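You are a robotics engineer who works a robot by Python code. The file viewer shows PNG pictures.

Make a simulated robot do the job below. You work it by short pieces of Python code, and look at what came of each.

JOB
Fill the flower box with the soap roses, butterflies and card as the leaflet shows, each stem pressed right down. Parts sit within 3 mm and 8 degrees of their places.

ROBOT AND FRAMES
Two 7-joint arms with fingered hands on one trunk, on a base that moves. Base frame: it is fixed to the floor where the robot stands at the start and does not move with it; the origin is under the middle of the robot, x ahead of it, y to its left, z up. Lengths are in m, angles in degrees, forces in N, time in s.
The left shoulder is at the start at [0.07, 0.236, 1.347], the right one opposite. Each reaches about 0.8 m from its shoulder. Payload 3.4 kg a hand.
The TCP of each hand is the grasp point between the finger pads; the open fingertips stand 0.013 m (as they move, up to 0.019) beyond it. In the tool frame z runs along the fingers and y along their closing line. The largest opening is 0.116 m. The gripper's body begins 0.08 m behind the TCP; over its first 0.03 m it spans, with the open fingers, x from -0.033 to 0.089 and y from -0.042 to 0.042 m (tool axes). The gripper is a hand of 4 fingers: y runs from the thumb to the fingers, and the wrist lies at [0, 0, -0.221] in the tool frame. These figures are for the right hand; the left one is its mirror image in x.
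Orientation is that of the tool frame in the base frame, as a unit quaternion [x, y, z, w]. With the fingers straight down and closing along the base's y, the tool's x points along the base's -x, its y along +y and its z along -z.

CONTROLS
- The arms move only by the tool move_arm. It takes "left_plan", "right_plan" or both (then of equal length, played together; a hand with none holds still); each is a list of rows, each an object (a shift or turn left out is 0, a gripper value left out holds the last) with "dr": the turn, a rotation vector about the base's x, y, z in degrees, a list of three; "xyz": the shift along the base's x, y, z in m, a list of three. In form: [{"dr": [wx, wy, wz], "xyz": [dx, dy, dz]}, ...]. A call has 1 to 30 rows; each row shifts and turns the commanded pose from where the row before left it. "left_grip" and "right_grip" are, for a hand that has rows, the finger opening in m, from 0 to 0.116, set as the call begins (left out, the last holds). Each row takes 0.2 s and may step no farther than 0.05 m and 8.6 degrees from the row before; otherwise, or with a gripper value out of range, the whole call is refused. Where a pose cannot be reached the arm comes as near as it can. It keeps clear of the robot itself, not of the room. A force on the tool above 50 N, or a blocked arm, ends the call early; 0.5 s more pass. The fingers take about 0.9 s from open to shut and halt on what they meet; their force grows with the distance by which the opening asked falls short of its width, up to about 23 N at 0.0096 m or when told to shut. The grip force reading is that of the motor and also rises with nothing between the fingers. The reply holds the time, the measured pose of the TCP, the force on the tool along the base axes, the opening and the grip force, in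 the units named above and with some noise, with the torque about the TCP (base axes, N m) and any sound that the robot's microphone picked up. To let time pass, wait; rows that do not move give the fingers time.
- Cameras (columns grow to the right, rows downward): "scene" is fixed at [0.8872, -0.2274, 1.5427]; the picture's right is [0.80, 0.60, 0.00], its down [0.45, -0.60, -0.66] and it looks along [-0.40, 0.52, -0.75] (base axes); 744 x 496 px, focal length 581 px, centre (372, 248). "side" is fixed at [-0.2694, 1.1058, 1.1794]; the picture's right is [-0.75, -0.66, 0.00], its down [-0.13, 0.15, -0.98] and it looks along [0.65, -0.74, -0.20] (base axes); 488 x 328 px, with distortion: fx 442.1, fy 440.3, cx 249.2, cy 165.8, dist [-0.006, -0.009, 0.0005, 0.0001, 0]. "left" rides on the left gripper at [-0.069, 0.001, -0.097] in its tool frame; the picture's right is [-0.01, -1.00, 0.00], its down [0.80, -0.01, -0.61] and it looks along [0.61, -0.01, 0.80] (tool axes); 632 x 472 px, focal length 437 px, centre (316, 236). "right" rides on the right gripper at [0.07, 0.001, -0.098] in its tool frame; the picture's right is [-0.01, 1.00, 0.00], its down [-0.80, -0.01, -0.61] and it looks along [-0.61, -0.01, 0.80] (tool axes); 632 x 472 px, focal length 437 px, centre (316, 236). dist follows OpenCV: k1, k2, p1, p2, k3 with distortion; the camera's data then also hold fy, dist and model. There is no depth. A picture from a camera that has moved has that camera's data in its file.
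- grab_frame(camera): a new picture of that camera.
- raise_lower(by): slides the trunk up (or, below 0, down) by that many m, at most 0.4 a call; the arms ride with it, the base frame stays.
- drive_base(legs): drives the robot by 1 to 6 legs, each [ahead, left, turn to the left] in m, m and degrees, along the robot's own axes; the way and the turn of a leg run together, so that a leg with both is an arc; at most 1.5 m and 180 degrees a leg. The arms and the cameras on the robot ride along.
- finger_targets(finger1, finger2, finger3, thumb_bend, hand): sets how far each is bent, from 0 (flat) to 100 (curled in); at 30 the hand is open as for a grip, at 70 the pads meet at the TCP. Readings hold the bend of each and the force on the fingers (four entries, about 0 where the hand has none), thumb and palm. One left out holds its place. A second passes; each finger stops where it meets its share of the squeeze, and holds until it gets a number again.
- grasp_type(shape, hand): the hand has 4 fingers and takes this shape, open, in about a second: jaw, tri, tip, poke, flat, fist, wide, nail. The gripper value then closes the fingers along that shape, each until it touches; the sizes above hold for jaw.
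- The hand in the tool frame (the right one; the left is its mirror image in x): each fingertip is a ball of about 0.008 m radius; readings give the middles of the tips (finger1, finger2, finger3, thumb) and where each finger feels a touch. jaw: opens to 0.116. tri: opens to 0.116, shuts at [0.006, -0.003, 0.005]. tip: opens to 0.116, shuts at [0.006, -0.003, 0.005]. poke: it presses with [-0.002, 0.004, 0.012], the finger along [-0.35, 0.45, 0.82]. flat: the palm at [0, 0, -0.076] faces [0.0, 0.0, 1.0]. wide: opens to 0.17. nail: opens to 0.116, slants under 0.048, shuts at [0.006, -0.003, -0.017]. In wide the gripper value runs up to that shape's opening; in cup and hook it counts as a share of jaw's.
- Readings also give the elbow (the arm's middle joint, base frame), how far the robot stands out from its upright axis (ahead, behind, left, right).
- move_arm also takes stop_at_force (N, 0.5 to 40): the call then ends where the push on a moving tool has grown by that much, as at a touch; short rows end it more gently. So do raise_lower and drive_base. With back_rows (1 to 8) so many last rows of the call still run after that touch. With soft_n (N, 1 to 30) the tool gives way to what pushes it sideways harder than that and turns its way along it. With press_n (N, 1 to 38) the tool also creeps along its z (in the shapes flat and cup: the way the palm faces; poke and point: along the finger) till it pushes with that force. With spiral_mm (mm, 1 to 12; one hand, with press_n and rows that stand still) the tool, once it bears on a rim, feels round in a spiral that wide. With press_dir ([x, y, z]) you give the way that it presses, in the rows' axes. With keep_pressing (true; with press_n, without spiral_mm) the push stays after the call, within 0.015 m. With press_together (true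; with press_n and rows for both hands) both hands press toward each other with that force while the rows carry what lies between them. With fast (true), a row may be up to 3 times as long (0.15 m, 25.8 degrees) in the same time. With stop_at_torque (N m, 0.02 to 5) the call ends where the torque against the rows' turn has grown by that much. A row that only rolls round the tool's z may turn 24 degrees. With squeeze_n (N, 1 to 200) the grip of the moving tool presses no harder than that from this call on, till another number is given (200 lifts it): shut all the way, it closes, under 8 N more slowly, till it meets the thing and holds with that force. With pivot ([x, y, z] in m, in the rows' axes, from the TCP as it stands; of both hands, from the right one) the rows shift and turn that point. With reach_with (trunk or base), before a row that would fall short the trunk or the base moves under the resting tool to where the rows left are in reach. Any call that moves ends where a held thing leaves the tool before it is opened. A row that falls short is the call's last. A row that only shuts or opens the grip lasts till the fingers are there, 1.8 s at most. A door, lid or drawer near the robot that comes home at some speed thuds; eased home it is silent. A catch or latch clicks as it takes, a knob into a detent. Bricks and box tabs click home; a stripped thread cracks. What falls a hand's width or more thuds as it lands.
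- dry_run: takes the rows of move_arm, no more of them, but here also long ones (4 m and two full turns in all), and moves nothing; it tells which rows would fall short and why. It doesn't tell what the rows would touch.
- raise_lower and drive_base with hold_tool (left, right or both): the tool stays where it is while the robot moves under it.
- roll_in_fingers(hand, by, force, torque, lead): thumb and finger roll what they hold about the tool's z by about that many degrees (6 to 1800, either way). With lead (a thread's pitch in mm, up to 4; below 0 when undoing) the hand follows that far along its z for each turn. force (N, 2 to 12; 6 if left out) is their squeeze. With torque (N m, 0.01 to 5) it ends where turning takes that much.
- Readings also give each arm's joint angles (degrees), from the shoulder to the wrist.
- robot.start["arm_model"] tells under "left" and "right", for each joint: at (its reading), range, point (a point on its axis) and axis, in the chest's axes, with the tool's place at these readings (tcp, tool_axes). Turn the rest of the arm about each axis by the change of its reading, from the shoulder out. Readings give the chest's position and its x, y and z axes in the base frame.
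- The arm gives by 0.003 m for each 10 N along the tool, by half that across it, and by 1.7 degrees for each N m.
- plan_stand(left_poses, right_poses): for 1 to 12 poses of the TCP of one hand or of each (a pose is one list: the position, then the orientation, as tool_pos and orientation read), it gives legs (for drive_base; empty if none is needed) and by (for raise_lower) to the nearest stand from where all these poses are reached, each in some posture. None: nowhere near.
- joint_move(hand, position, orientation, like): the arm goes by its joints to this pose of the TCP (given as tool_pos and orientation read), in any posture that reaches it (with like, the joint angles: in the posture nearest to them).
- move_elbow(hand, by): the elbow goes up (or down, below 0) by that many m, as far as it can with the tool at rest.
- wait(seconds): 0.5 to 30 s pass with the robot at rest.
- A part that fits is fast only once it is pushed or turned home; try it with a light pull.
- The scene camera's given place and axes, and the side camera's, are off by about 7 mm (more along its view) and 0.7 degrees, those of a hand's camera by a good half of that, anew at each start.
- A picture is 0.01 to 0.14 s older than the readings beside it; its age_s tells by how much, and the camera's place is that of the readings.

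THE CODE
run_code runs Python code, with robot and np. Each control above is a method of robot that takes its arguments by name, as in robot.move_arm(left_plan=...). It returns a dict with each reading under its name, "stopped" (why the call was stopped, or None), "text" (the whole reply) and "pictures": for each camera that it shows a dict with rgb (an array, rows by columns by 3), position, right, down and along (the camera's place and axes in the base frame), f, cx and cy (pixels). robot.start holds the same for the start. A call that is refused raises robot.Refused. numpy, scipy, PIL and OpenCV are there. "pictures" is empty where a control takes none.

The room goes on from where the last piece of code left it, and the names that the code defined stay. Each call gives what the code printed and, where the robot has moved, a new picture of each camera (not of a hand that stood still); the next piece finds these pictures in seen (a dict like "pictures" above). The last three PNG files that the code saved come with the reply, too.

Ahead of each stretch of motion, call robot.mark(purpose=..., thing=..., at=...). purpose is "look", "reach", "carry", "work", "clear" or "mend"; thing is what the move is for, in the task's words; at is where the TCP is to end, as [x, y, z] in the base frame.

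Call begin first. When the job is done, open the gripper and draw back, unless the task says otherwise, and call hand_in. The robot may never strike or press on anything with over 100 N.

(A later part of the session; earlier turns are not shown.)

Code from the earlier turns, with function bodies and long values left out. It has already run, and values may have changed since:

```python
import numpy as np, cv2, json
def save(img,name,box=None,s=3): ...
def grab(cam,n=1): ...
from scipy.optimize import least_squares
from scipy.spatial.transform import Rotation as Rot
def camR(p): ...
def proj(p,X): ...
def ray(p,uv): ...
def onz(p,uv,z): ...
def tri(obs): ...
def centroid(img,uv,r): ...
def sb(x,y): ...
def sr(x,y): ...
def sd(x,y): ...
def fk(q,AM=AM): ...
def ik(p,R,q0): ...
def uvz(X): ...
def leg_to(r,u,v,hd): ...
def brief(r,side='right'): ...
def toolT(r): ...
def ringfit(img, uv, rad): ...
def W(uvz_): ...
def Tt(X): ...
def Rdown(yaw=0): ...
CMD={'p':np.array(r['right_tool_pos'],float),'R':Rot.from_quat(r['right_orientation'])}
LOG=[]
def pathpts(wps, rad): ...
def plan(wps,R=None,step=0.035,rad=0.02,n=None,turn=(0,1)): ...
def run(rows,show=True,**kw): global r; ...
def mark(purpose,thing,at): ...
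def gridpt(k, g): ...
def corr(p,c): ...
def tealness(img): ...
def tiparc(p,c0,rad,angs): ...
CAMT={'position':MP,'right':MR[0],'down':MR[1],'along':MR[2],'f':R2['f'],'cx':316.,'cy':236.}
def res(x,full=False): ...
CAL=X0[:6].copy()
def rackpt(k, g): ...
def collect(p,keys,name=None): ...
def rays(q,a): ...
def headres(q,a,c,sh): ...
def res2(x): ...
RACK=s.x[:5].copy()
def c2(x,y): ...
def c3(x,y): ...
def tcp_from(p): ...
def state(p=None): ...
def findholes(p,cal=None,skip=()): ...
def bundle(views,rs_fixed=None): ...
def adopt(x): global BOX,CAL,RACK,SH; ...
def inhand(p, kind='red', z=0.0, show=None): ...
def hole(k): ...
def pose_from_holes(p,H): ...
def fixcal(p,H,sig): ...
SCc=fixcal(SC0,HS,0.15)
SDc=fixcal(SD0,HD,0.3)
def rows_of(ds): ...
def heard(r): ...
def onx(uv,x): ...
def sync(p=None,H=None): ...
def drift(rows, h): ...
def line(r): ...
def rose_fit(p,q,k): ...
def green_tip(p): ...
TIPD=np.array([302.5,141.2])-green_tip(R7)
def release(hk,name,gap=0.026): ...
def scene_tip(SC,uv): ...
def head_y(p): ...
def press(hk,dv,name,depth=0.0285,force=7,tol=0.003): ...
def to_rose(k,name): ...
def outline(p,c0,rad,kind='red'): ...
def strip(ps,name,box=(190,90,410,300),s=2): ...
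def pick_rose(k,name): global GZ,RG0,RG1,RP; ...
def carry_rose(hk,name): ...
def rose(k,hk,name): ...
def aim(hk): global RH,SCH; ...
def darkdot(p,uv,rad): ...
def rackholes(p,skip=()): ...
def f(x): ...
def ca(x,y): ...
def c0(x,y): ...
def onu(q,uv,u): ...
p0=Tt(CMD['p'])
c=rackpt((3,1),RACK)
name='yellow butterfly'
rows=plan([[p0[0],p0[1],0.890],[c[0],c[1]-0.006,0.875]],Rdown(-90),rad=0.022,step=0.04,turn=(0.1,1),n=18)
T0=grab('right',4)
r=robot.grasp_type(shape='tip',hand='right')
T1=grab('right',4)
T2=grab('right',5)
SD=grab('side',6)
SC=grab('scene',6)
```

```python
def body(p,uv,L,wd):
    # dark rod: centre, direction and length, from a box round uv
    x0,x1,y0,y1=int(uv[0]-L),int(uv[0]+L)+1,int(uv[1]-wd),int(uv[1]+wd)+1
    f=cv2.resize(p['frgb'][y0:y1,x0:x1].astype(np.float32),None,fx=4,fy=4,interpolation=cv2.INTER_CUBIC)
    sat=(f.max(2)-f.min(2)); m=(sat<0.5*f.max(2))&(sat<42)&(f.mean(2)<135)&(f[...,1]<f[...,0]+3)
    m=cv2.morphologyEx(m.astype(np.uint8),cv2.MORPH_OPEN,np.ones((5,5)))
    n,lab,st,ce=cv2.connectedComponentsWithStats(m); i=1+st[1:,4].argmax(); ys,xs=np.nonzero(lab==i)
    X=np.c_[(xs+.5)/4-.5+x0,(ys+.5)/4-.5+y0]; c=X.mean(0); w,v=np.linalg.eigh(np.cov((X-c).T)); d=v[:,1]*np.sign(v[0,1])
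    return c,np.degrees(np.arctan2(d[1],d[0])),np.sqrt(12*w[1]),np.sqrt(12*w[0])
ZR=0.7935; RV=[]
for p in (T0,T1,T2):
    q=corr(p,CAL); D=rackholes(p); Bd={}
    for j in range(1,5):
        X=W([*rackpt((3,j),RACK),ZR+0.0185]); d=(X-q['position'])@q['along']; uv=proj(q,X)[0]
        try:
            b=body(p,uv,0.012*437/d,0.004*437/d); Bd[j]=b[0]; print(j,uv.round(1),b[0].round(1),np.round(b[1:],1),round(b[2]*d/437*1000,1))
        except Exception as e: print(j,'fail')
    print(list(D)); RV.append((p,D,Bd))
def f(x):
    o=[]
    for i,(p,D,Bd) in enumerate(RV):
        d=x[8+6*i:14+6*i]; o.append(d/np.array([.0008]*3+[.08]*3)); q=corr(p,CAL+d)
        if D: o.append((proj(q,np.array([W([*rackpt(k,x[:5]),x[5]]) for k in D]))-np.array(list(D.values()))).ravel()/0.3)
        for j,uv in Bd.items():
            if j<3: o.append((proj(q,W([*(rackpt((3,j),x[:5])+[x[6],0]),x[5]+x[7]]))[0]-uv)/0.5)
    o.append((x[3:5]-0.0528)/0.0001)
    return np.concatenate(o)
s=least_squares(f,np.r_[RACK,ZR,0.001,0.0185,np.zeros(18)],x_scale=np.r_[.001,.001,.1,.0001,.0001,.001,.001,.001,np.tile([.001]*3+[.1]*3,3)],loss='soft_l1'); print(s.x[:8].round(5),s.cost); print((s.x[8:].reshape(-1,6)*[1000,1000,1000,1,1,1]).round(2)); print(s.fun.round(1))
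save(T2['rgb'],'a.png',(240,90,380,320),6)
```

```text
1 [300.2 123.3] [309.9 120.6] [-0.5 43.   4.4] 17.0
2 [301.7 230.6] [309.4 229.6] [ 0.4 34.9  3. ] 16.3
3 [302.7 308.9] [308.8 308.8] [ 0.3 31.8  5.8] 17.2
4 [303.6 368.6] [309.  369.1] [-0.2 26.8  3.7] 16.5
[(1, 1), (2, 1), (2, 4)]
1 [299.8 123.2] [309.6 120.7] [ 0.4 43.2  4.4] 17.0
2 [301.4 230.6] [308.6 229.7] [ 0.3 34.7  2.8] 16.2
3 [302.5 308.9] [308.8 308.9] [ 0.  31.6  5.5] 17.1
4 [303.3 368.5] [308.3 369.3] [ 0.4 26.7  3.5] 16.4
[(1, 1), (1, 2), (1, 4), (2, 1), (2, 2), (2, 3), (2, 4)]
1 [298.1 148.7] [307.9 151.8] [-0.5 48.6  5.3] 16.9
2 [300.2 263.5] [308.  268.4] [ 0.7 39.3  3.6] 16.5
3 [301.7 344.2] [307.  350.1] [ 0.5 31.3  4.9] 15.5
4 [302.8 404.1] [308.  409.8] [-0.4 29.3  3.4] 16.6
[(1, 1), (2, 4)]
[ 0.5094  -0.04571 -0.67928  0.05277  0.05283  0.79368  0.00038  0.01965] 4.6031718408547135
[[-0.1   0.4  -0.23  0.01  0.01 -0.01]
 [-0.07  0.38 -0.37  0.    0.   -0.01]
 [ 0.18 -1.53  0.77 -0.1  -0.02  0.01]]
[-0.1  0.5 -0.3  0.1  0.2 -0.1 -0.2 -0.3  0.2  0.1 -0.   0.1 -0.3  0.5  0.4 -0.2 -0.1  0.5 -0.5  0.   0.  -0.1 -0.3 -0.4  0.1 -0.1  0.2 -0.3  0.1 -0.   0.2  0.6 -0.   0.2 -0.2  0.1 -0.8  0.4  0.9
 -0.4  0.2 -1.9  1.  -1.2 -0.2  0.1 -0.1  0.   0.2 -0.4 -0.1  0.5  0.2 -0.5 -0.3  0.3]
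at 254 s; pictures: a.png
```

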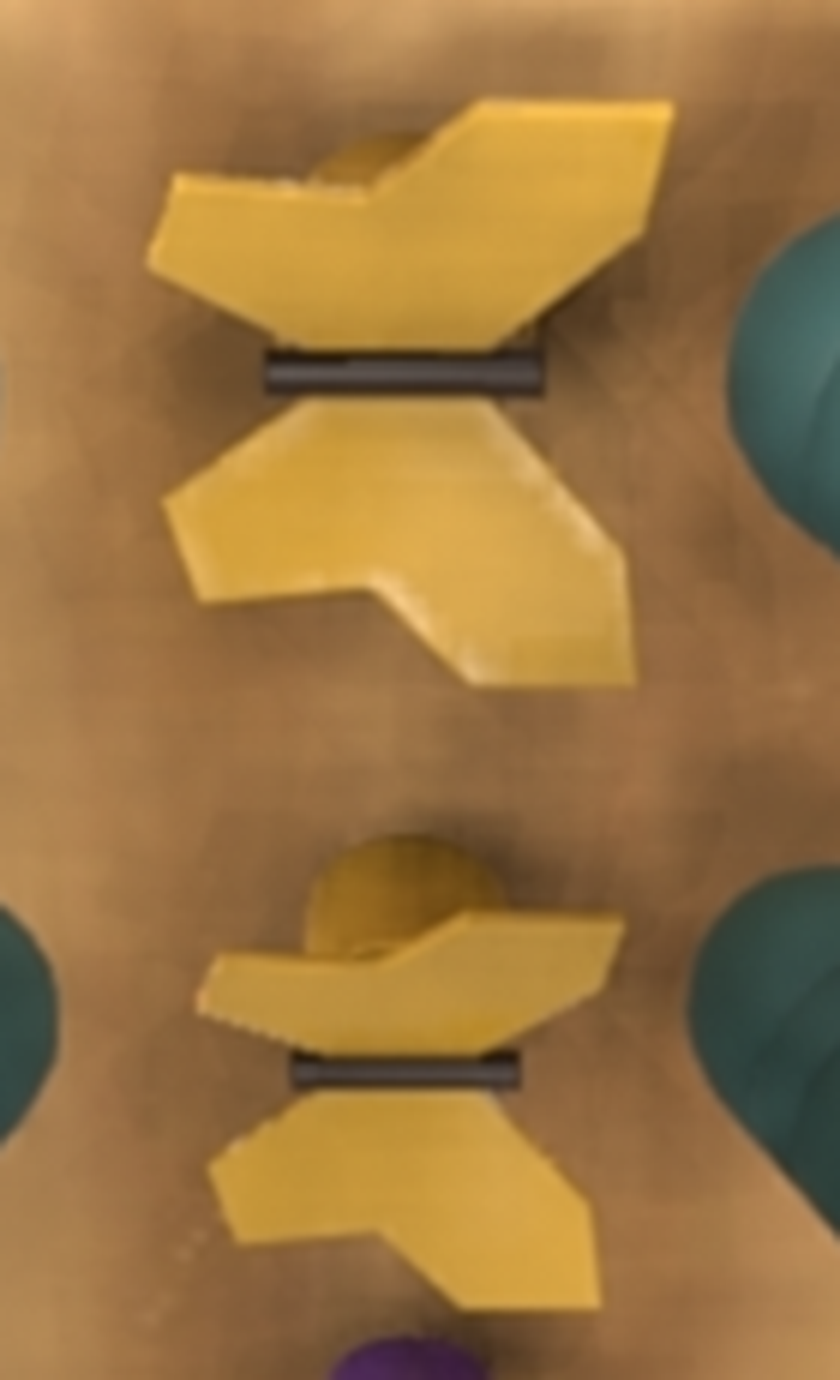

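```python
RK2=s.x[:5].copy(); ZR2=s.x[5]; ZFOOT=ZR2+0.0028
def pose_of(p,d):
    q=corr(p,CAL+d); qt=corr(CAMT,CAL); R=camR(q).T@camR(qt); return q,q['position']-R@qt['position'],R
def rack_pose(p,bodies=(),skip=()):
    global RACK
    old=RACK; RACK=RK2
    try: D=rackholes(p,skip)
    finally: RACK=old
    q=corr(p,CAL); Bd={}
    for j in bodies:
        X=W([*(rackpt((3,j),RK2)+[0.0004,0]),ZR2+0.01965]); d=(X-q['position'])@q['along']; uv=proj(q,X)[0]
        if 20<uv[1]<455:
            try:
                b=body(p,uv,0.012*437/d,0.0045*437/d)
                if 14<b[2]*d/437*1000<18.5: Bd[j]=(X,b[0],b[1])
            except Exception: pass
    def f(d):
        q=corr(p,CAL+d); o=[d/np.array([.0009]*3+[.08]*3)]
        if D: o.append((proj(q,np.array([W([*rackpt(k,RK2),ZR2]) for k in D]))-np.array(list(D.values()))).ravel()/0.3)
        for j,(X,uv,a) in Bd.items(): o.append((proj(q,X)[0]-uv)/0.7)
        return np.concatenate(o)
    t=least_squares(f,np.zeros(6),x_scale=[.001]*3+[.1]*3,loss='soft_l1')
    print('   rack pose from',list(D),{j:round(b[2],1) for j,b in Bd.items()},'d',(t.x[:3]*1000).round(1),'cost',round(t.cost,1))
    return (*pose_of(p,t.x),Bd)
q,P,Rm=pose_of(T2,s.x[20:26]); CMD['p']=P.copy(); P=Tt(P); print(P)
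c=rackpt((3,2),RK2); tgt=np.array([c[0],c[1]+0.019,ZFOOT+0.009+0.0042]); print(tgt)
mark('reach',name,tgt)
run(plan([[tgt[0],tgt[1],P[2]-0.003],tgt],rad=0.012,n=9),right_grip=0.040)
T3=grab('right',5); q,P,Rm,Bd=rack_pose(T3,(1,2,3,4)); print('bead in tool',(Rm.T@(W([c[0],c[1],ZFOOT+0.009])-P)*1000).round(1),r['right_fingertips'])
save(T3['rgb'],'a.png',None,2)
```

```text
[ 0.66503505 -0.10555257  0.84705432]
[ 0.66642889 -0.13423603  0.80968005]
t 256.2 uvz [ 0.6647 -0.1363  0.8106] rot [  0.25   0.05 -89.66] F(uvz) [ 0.1 -1.2  0.3] T [0.01, 0.0, 0.0] gap 0.0397 grip 0.1 ff [0.0, 0.0, 0.0, 0.0, 0.1, 0.0] stop None
   >> right joints allow a turn about the tool's z of: [230.0, -190.0]
   cmd [ 0.6664 -0.1342  0.8097] elbow [ 0.39 -0.15  1.13] q [13.2, 36.0, -22.6, 68.1, 41.3, -72.9, 3.3]
   rack pose from [(2, 1), (2, 4)] {1: np.float64(0.0), 2: np.float64(0.4), 3: np.float64(1.4)} d [ 1.2 -2.  -1.6] cost 8.4
bead in tool [-18.6  -1.3   4.4] [[0.0191, 0.0287, 0.0058], [-0.0192, 0.0286, 0.0054], [-0.0186, -0.0278, 0.0045], [0.0181, -0.0276, 0.0053]]
at 256 s; pictures: scene, right, side, a.png
```

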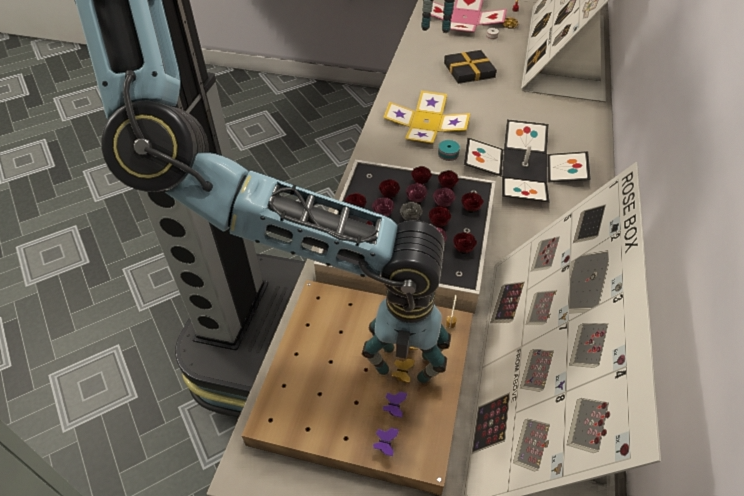

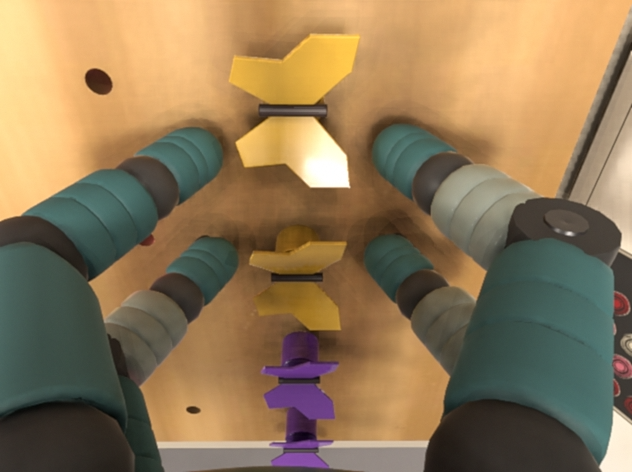

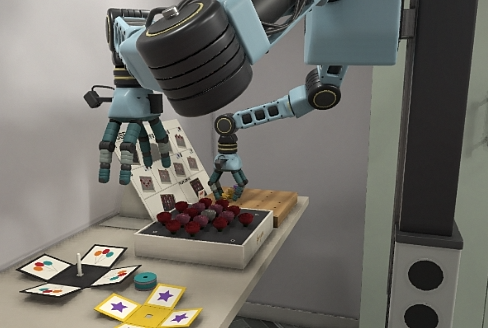

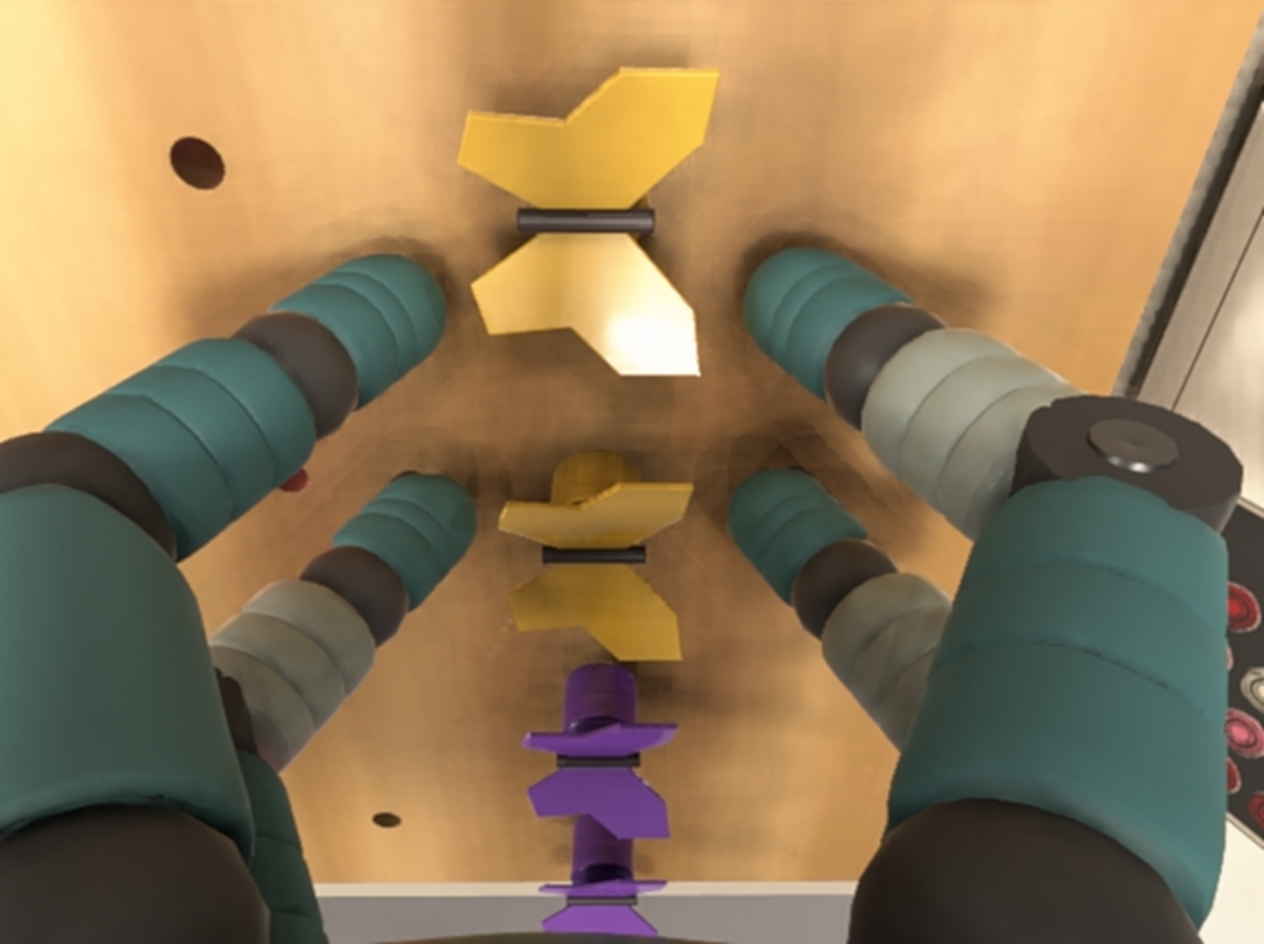

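```python
def fing(**kw):
    global r
    r=robot.finger_targets(hand='right',**kw); LOG.append(r); line(r); print('   bend',r['right_bend'],'tips',(np.array(r['right_fingertips'])*1000).round(1).tolist(),'touch',r.get('right_touch'))
fing(finger2=73,finger3=73)
T4=grab('right',5); strip([T3,T4],'a.png',(200,200,400,360),4)
```

```text
t 257.6 F [-0.   0.2 -0.2] gap 0.0413 ff [0.0, 0.4, 0.4, 0.0, 0.1] [] 
   bend [56.0, 66.0, 65.0, 56.0] tips [[19.1, 28.7, 5.8], [-19.4, 14.0, 3.7], [-18.9, -16.1, 3.8], [18.1, -27.6, 5.3]] touch [None, [-0.0184, 0.0073, 0.0037], [-0.0197, -0.0079, 0.0034], None]
at 258 s; pictures: scene, side, a.png
```

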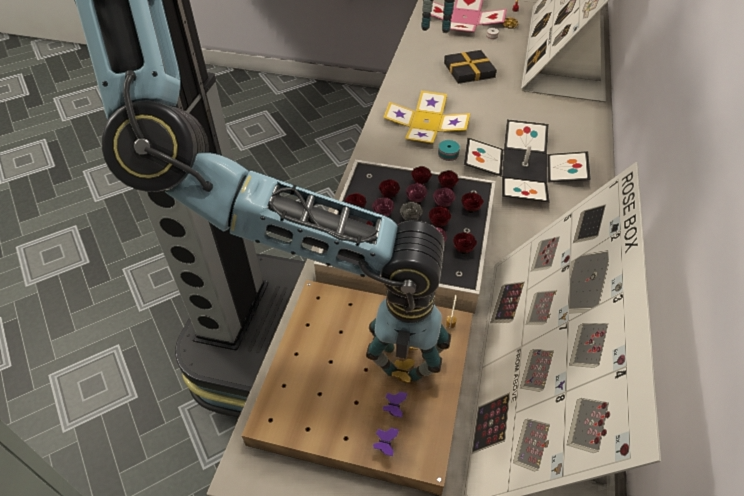

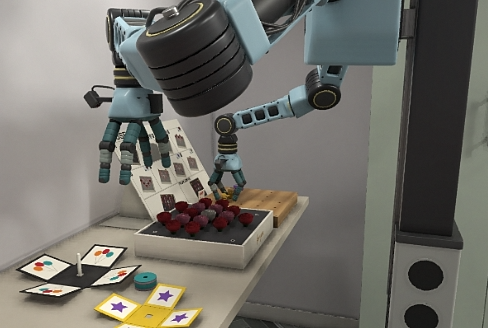

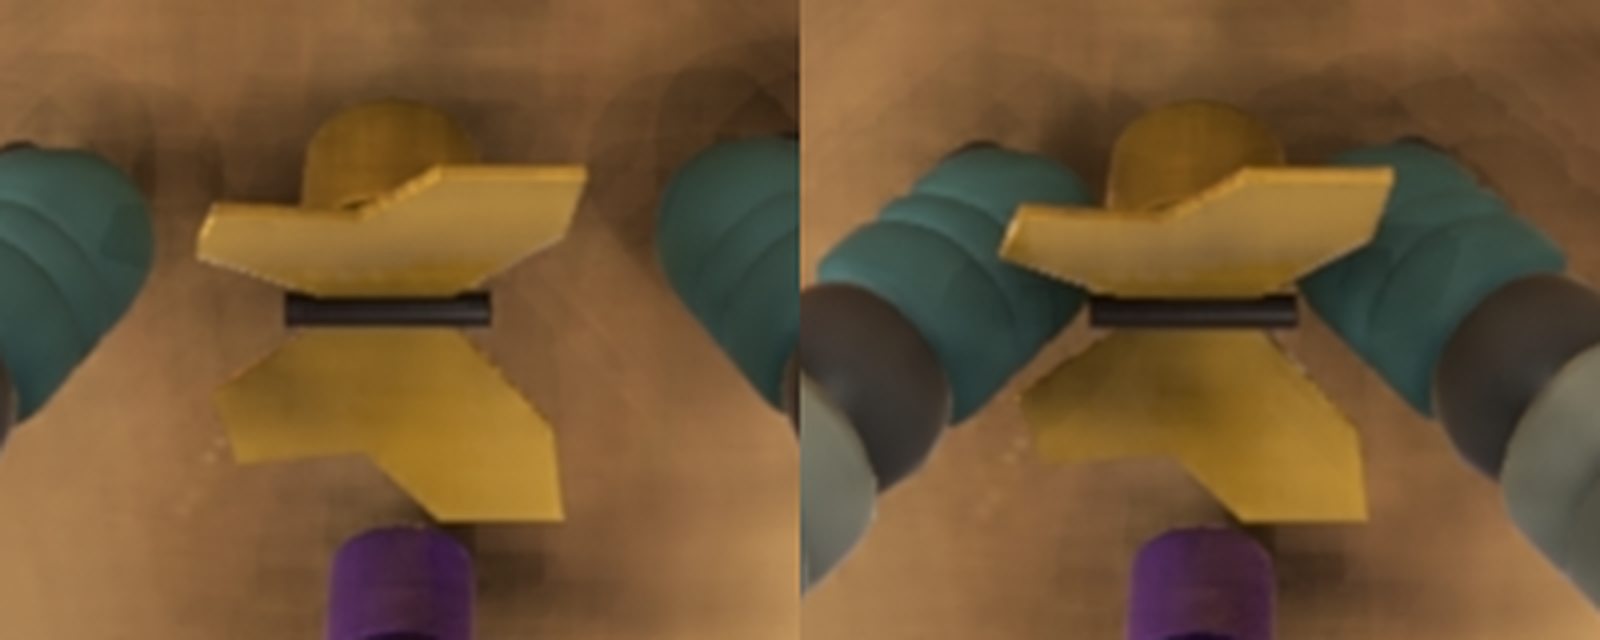

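```python
r=robot.wait(seconds=0.5); line(r); print(r['right_bend'],r['right_fingertips'],r.get('right_touch'),r['right_grip_force'])
```

```text
t 258.1 F [0.2 0.1 0.3] gap 0.0413 ff [0.0, 2.1, 2.1, 0.0, 0.1] [] 
[56.0, 66.0, 66.0, 56.0] [[0.0191, 0.0287, 0.0058], [-0.0194, 0.014, 0.0037], [-0.0193, -0.0142, 0.0056], [0.0181, -0.0276, 0.0053]] [None, [-0.0189, 0.0072, 0.0041], [-0.0189, -0.0071, 0.0051], None] 1.8
at 258 s; pictures: scene, side
```

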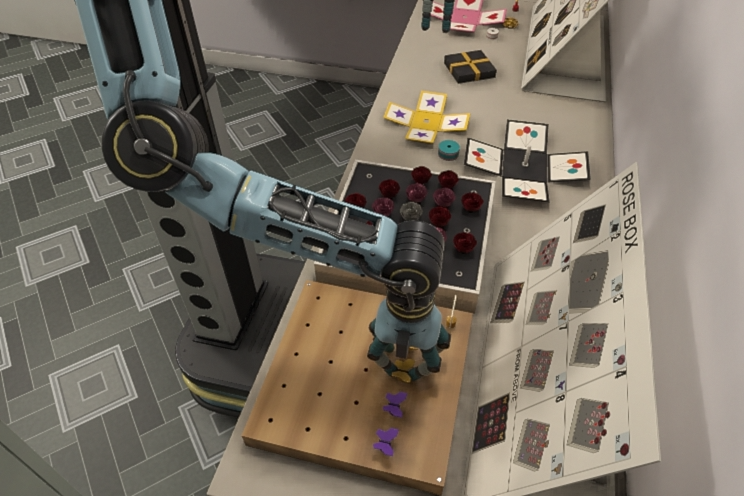

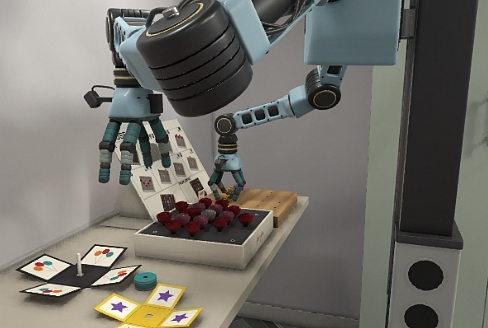

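```python
SHF=np.array([0.0033,0.0015,0])   # how the box appears shifted with the hand turned
q,P,Rm,Bd=rack_pose(grab('right',3),(1,3,4)); CMD['p']=P.copy(); p0=Tt(P); print(p0)
hk=(0,0); h=hole(hk)+SHF; tg=[h[0],h[1]+0.019]
rows=plan([[p0[0],p0[1],0.899],[*tg,0.899],[*tg,0.871]],rad=[0.045,0.022],step=0.04)
print(drift(rows,0.034))
d=robot.dry_run(right_plan=rows+rows_of([[0,0,-0.04]])); print(d['text'])
if d['text'].startswith('every row is in reach'):
    mark('carry',name,[*tg,0.84])
    run(rows); line(r); print(r['right_fingertips'],r.get('right_touch'),r['trunk travel left (down, up)'])
    T5=grab('right',5); save(T5['rgb'],'a.png',(150,80,450,360),4)
    SC=grab('scene',6); save(SC['rgb'],'b.png',(440,140,520,220),10)
    SD=grab('side',6); save(SD['rgb'],'c.png',(120,170,200,250),10)
```

```text
rack pose from [(2, 1), (2, 4)] {1: np.float64(0.1), 3: np.float64(1.7)} d [ 1.3 -1.9 -1.7] cost 7.1
[ 0.66763025 -0.13460163  0.81004818]
3.349357914486197e-05
every row is in reach
right fingertips at the last pose, as now bent (base frame): [[0.571, 0.55, 0.826], [0.573, 0.51, 0.827], [0.548, 0.498, 0.826], [0.52, 0.526, 0.826]]
t 262.8 uvz [0.7175 0.2543 0.8704] rot [  0.03  -0.12 -89.82] F(uvz) [ 0.3 -0.3 -0.2] T [0.0, 0.0, 0.01] gap 0.0413 grip 1.2 ff [0.0, 2.0, 2.1, 0.0, 0.0, 0.1] stop None
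   >> right joints allow a turn about the tool's z of: [60.0, -230.0]
   cmd [0.7199 0.254  0.871 ] elbow [0.49 0.05 1.14] q [35.2, -7.2, -44.0, 53.6, 20.3, -84.8, 38.6]
   t 262.8 F [ 0.3 -0.3 -0.2] gap 0.0413 ff [0.0, 2.0, 2.1, 0.0, 0.0] [] 
[[0.0191, 0.0287, 0.0058], [-0.0194, 0.0125, 0.004], [-0.0193, -0.0142, 0.0056], [0.0181, -0.0276, 0.0053]] [None, [-0.02, 0.0072, 0.0034], [-0.0191, -0.0081, 0.0051], None] [-0.854, 0.086]
at 263 s; pictures: scene, right, side, a.png, b.png, c.png
```

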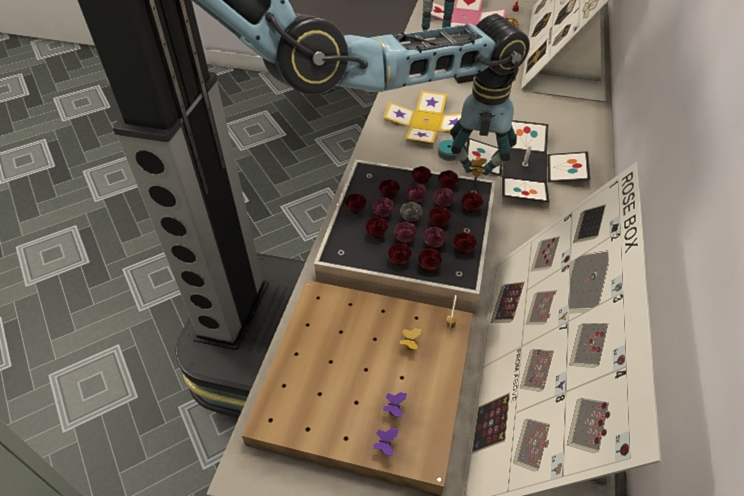

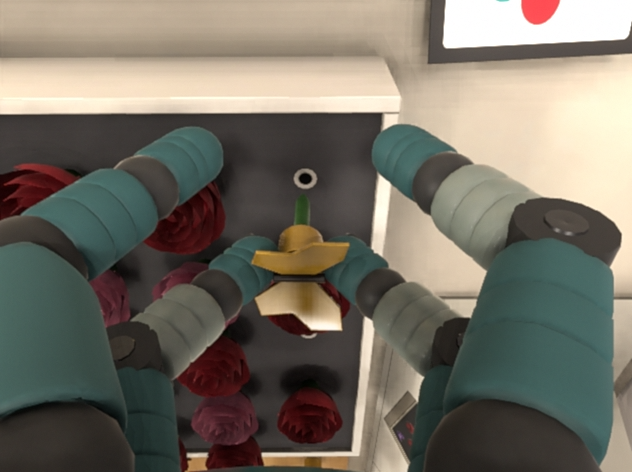

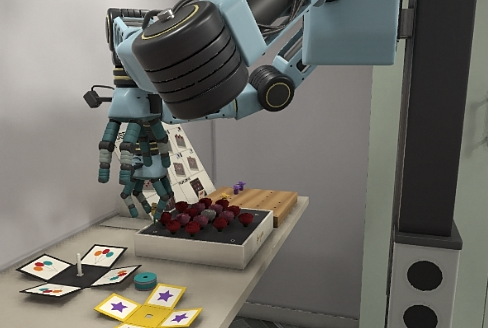

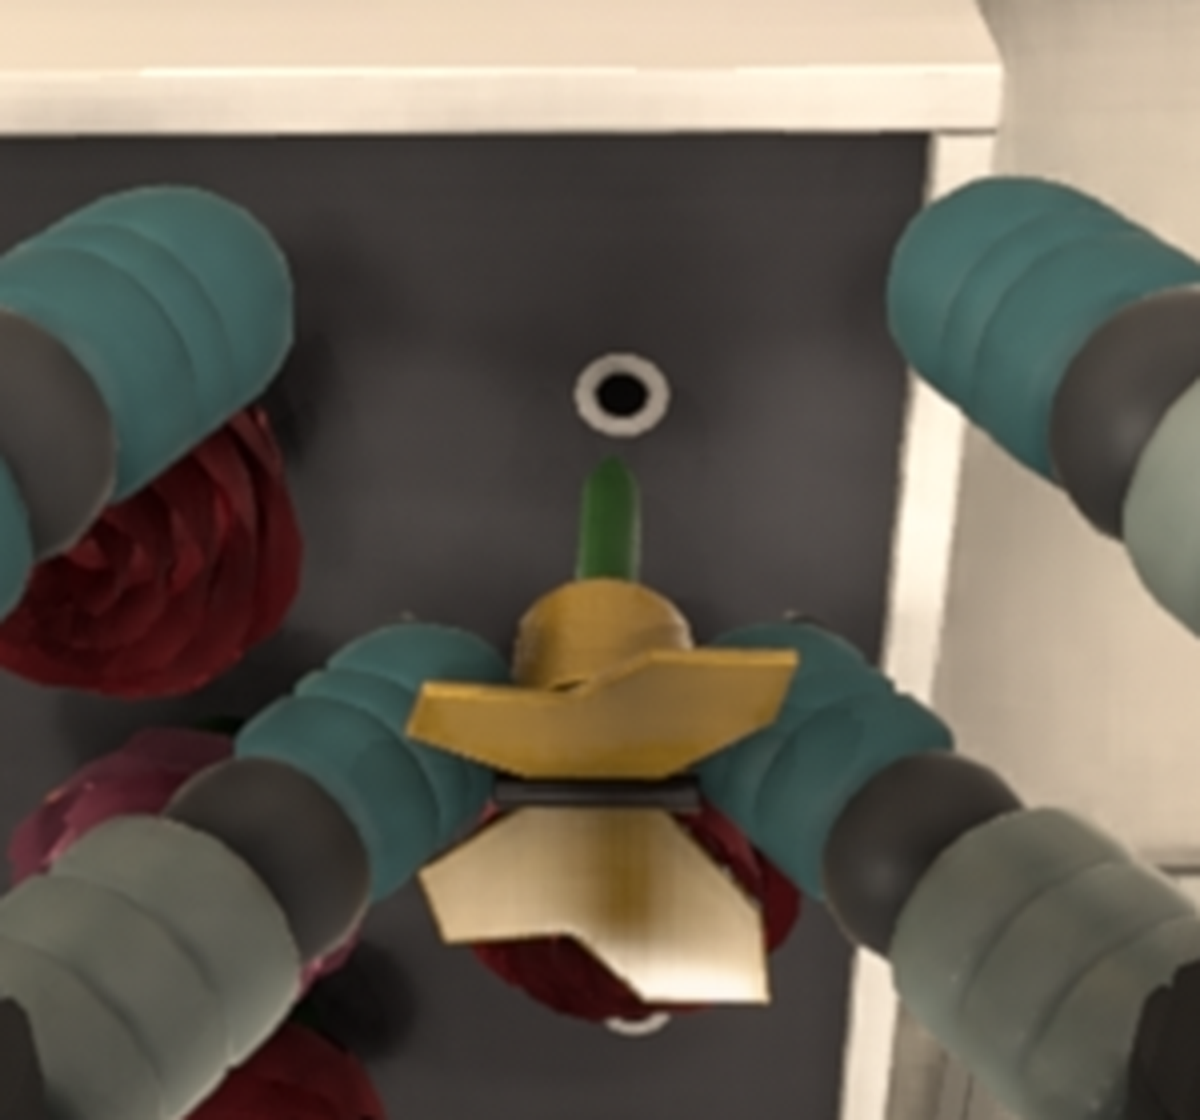

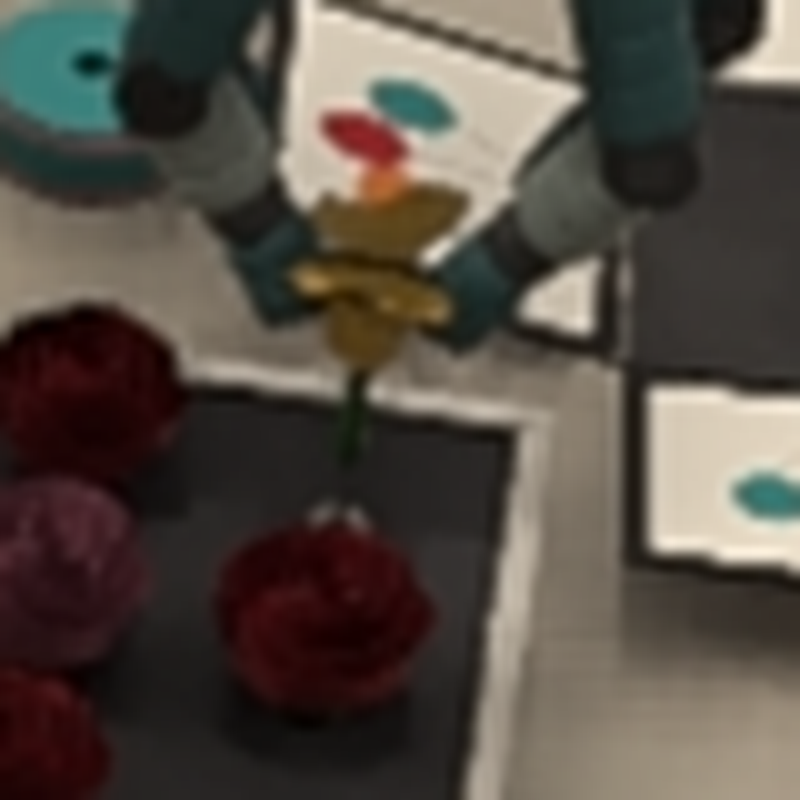

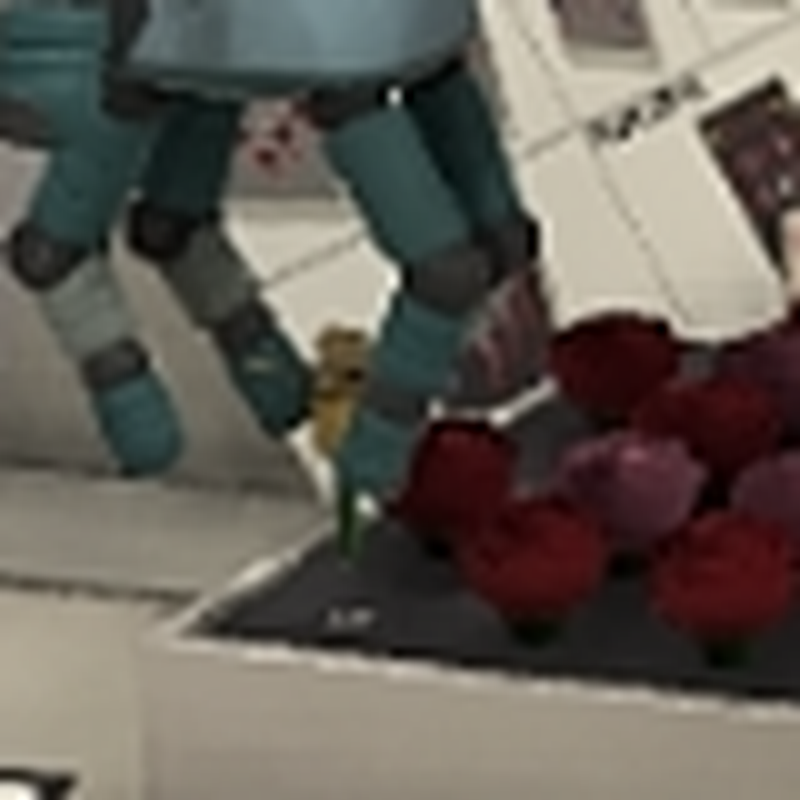

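```python
def green_tip2(p,box):
    x0,y0,x1,y1=box
    f=p['frgb'][y0:y1,x0:x1].astype(np.float32); f=cv2.resize(f,None,fx=4,fy=4,interpolation=cv2.INTER_CUBIC)
    g=f[...,1]-np.maximum(f[...,0],f[...,2]); m=g>max(7,0.42*np.percentile(g,99.5))
    m&=(f[...,1]-f[...,2])>0.6*(f[...,1]-f[...,0])
    n,lab,st,ce=cv2.connectedComponentsWithStats(m.astype(np.uint8))
    i=1+st[1:,4].argmax(); ys,xs=np.nonzero(lab==i); assert len(ys)>300
    y=ys.min(); sel=ys<y+16
    return np.array([(xs[sel].mean()+.5)/4-.5+x0,y/4-.5+y0])+TIPD
def aim_part(p,hk,tpx,zt,st=None,sdp=None):
    q0=corr(p,CAL); X=W(hole(hk)+SHF); uv=proj(q0,X)[0]; rad=0.0052*437/((X-q0['position'])@q0['along'])
    best=None
    for dx,dy in [(0,0),(5,0),(-5,0),(0,5),(0,-5),(5,5),(-5,-5),(5,-5),(-5,5)]:
        try: f=ringfit(p['frgb'],uv+[dx,dy],rad*1.15)
        except Exception: f=None
        if f is not None and f[3]>=44 and f[2]<0.3 and abs(max(f[1])/2/rad-1)<0.3: best=f; break
    assert best is not None; ring=best[0]; qt=corr(CAMT,CAL)
    def parts(x):
        q=dict(q0); q['position']=q0['position']+W(x[:3]); R=camR(q).T@camR(qt); P=q['position']-R@qt['position']; t=onz(qt,tpx,x[3]); return q,P,R,t
    def f(x):
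        q,P,R,t=parts(x); o=[(proj(q,W(hole(hk)))[0]-ring)/0.2,(x[:3]+SHF)/[0.003,0.003,0.0009],[(x[3]-zt)/0.001]]
        if st is not None: o.append((proj(SCc,P+R@t)[0]-st)/0.5)
        if sdp is not None: o.append((proj(SDc,P+R@t)[0]-sdp)/0.5)
        return np.concatenate(o)
    s_=least_squares(f,[0,0,0,zt],x_scale=.001); q,P,R,t=parts(s_.x); d=hole(hk)-Tt(P+R@t)
    print('   ring',ring.round(1),'shift',(s_.x[:3]*1000).round(1),'tip in hand',(t*1000).round(1),'to go',(d*1000).round(1),'res',s_.fun.round(1),'tilt/yaw',Tt((Rot.from_matrix(R)*Rdown(-90).inv()).as_rotvec(degrees=True)).round(1))
    CMD['p']=P.copy(); return d,t,R
tpx=green_tip2(T5,(280,185,326,228)); print(tpx)
st=np.array([345/10+440-.5,468/10+140-.5]); sdp=np.array([349/10+120-.5,562/10+170-.5])
d,t,Rm=aim_part(T5,hk,tpx,0.0434,st,sdp); aim_part(T5,hk,tpx,0.0434)
b=body(T5,(298,278),34,8); print(b,(onz(corr(CAMT,CAL),b[0],t[2]-0.047)*1000).round(1))
```

```text
[302.47558726 193.45      ]
   ring [304.9 178.2] shift [-4.1 -0.8 -0.7] tip in hand [-18.   -0.3  44.3] to go [  0.8  -1.1 -13.8] res [-0.  -0.1 -0.3  0.2 -0.8  0.9 -0.  -0.9 -0.3  0.5] tilt/yaw [-0.1 -0.   0.3]
   ring [304.9 178.2] shift [-4.1 -0.4 -0.1] tip in hand [-17.4  -0.2  43.4] to go [  0.7  -2.  -15.3] res [-0.  -0.  -0.3  0.4 -0.1  0. ] tilt/yaw [-0.1 -0.   0.3]
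(array([298.22270166, 279.05662205]), np.float64(-0.8254216957319619), np.float64(63.783027969114315), np.float64(8.115977191564033)) [-19.9  -0.8  -2.7]
at 263 s; pictures: none, as the robot has not moved
```

```python
d,t,Rm=aim_part(T5,hk,tpx,0.0434,st,sdp)
L=-d[2]+0.0162; n=7
run(rows_of([[(d[0]+0.0002)/2*(i<2),(d[1]+0.0003)/2*(i<2),-L/n] for i in range(n)]),stop_at_force=2.5); line(r); print(r.get('right_touch'))
T6=grab('right',5); save(T6['rgb'],'a.png',(100,140,450,400),4)
SC=grab('scene',6); save(SC['rgb'],'b.png',(440,140,520,220),10)
SD=grab('side',6); save(SD['rgb'],'c.png',(120,170,200,250),10)
```

```text
ring [304.9 178.2] shift [-4.1 -0.8 -0.7] tip in hand [-18.   -0.3  44.3] to go [  0.8  -1.1 -13.8] res [-0.  -0.1 -0.3  0.2 -0.8  0.9 -0.  -0.9 -0.3  0.5] tilt/yaw [-0.1 -0.   0.3]
t 264.6 uvz [0.7175 0.2515 0.8409] rot [  0.03  -0.12 -89.82] F(uvz) [-0.2  0.1  0.1] T [0.0, 0.01, -0.05] gap 0.0413 grip 2.4 ff [0.0, 2.0, 2.0, 0.0, 0.1, 0.1] stop None
   >> right joints allow a turn about the tool's z of: [60.0, -220.0]
   cmd [0.7169 0.2519 0.8405] elbow [0.49 0.06 1.15] q [36.4, -9.6, -44.0, 44.2, 20.0, -78.0, 36.9]
   t 264.6 F [-0.2  0.1  0.1] gap 0.0413 ff [0.0, 2.0, 2.0, 0.0, 0.1] [] 
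[None, [-0.0189, 0.0071, 0.0033], [-0.0187, -0.0077, 0.005], None]
at 265 s; pictures: scene, right, side, a.png, b.png, c.png
```

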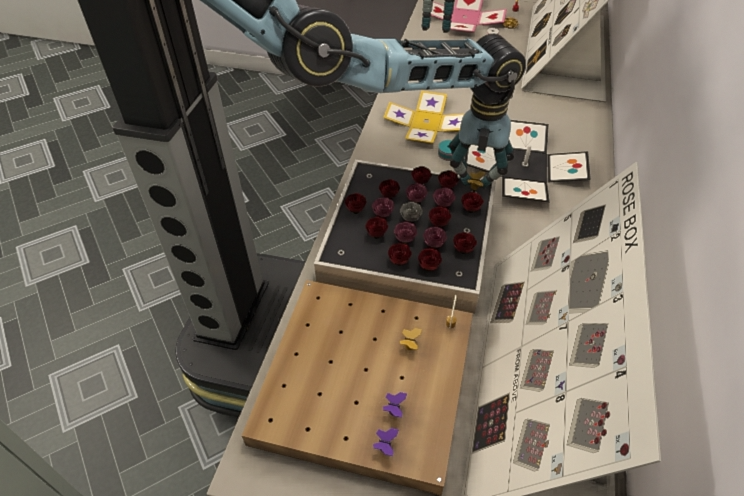

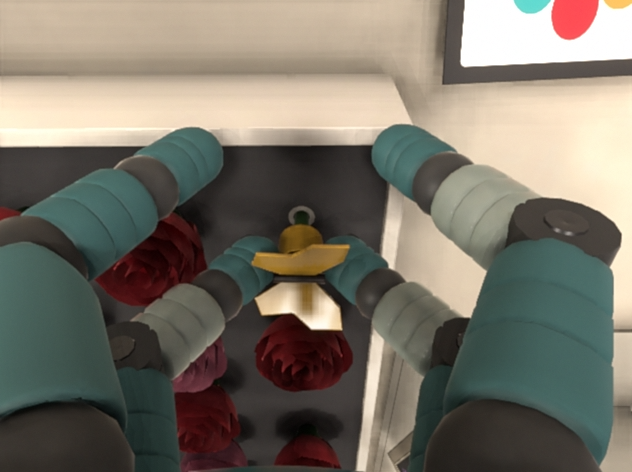

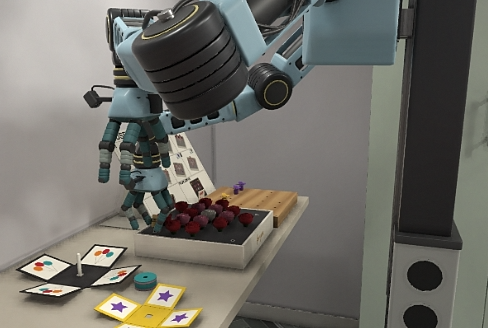

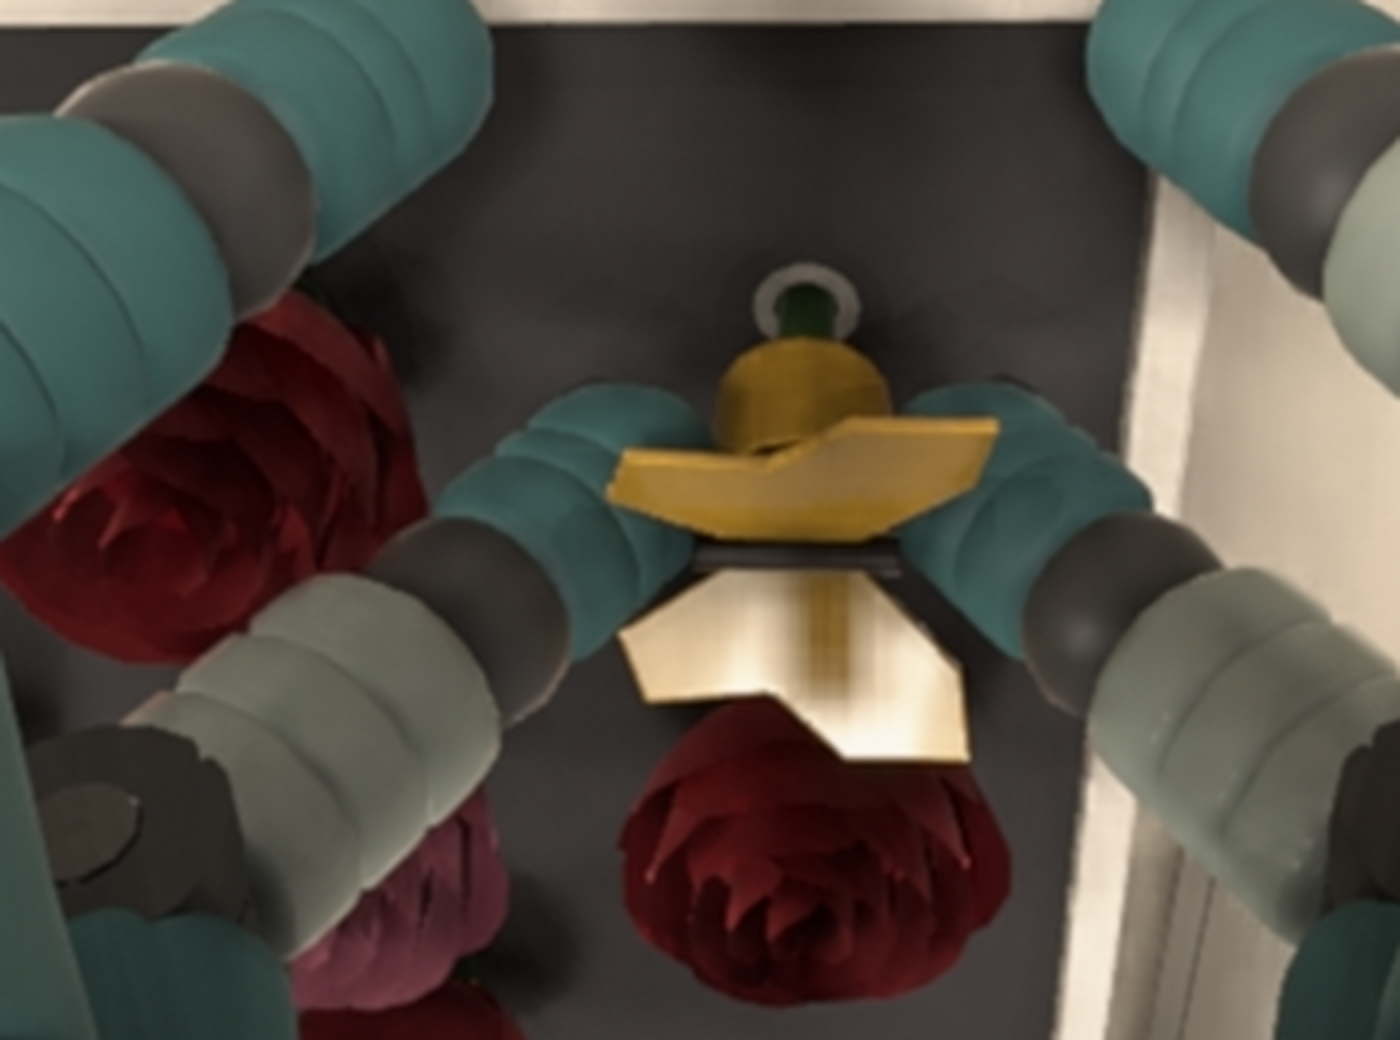

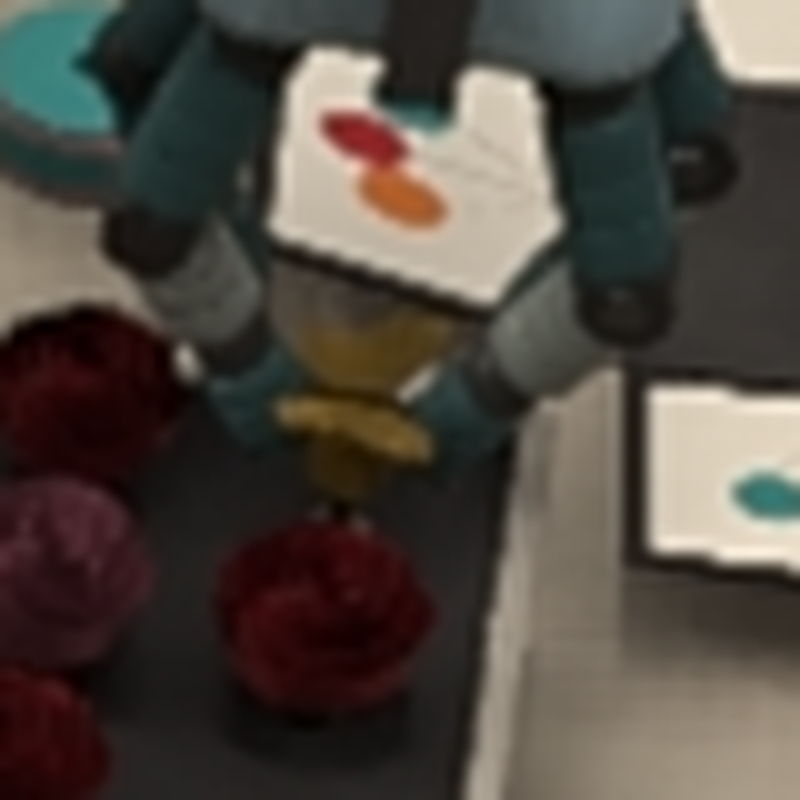

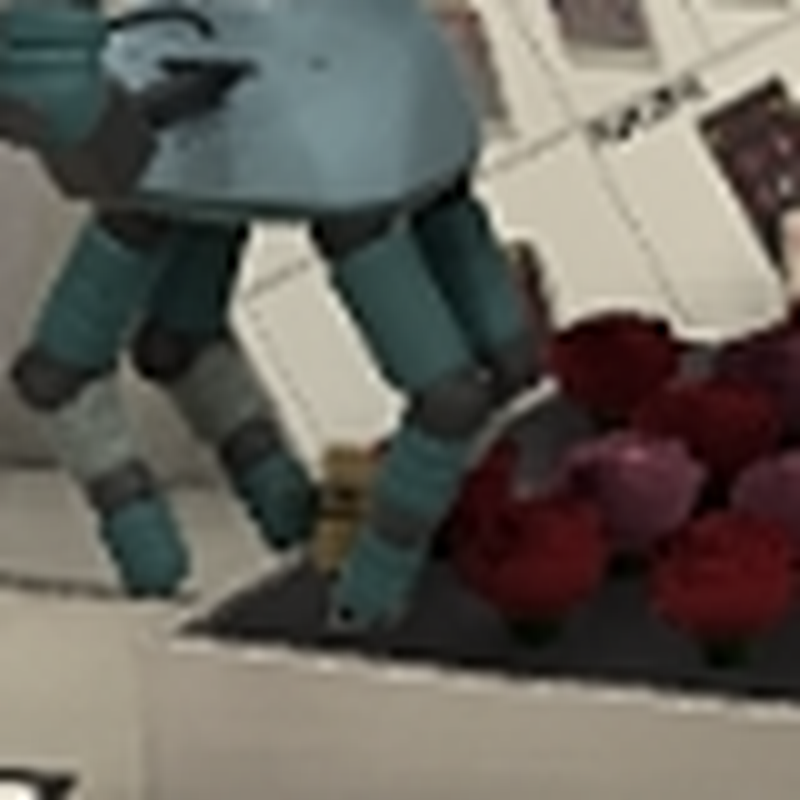

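```python
p0=Tt(CMD['p']); mark('carry',name,p0)
fing(finger2=61,finger3=62.5)
T7=grab('right',5); save(T7['rgb'],'a.png',(150,160,450,380),4)
SC=grab('scene',6); save(SC['rgb'],'b.png',(440,140,520,220),10)
SD=grab('side',6); save(SD['rgb'],'c.png',(120,170,200,250),10)
```

```text
t 265.6 F [ 0.1 -0.   0. ] gap 0.0413 ff [0.1, 0.1, 0.0, 0.0, 0.0] [] 
   bend [56.0, 62.0, 62.0, 56.0] tips [[19.1, 28.7, 5.8], [-19.1, 19.7, 4.4], [-19.4, -19.2, 5.3], [18.1, -27.6, 5.3]] touch None
at 266 s; pictures: scene, side, a.png, b.png, c.png
```

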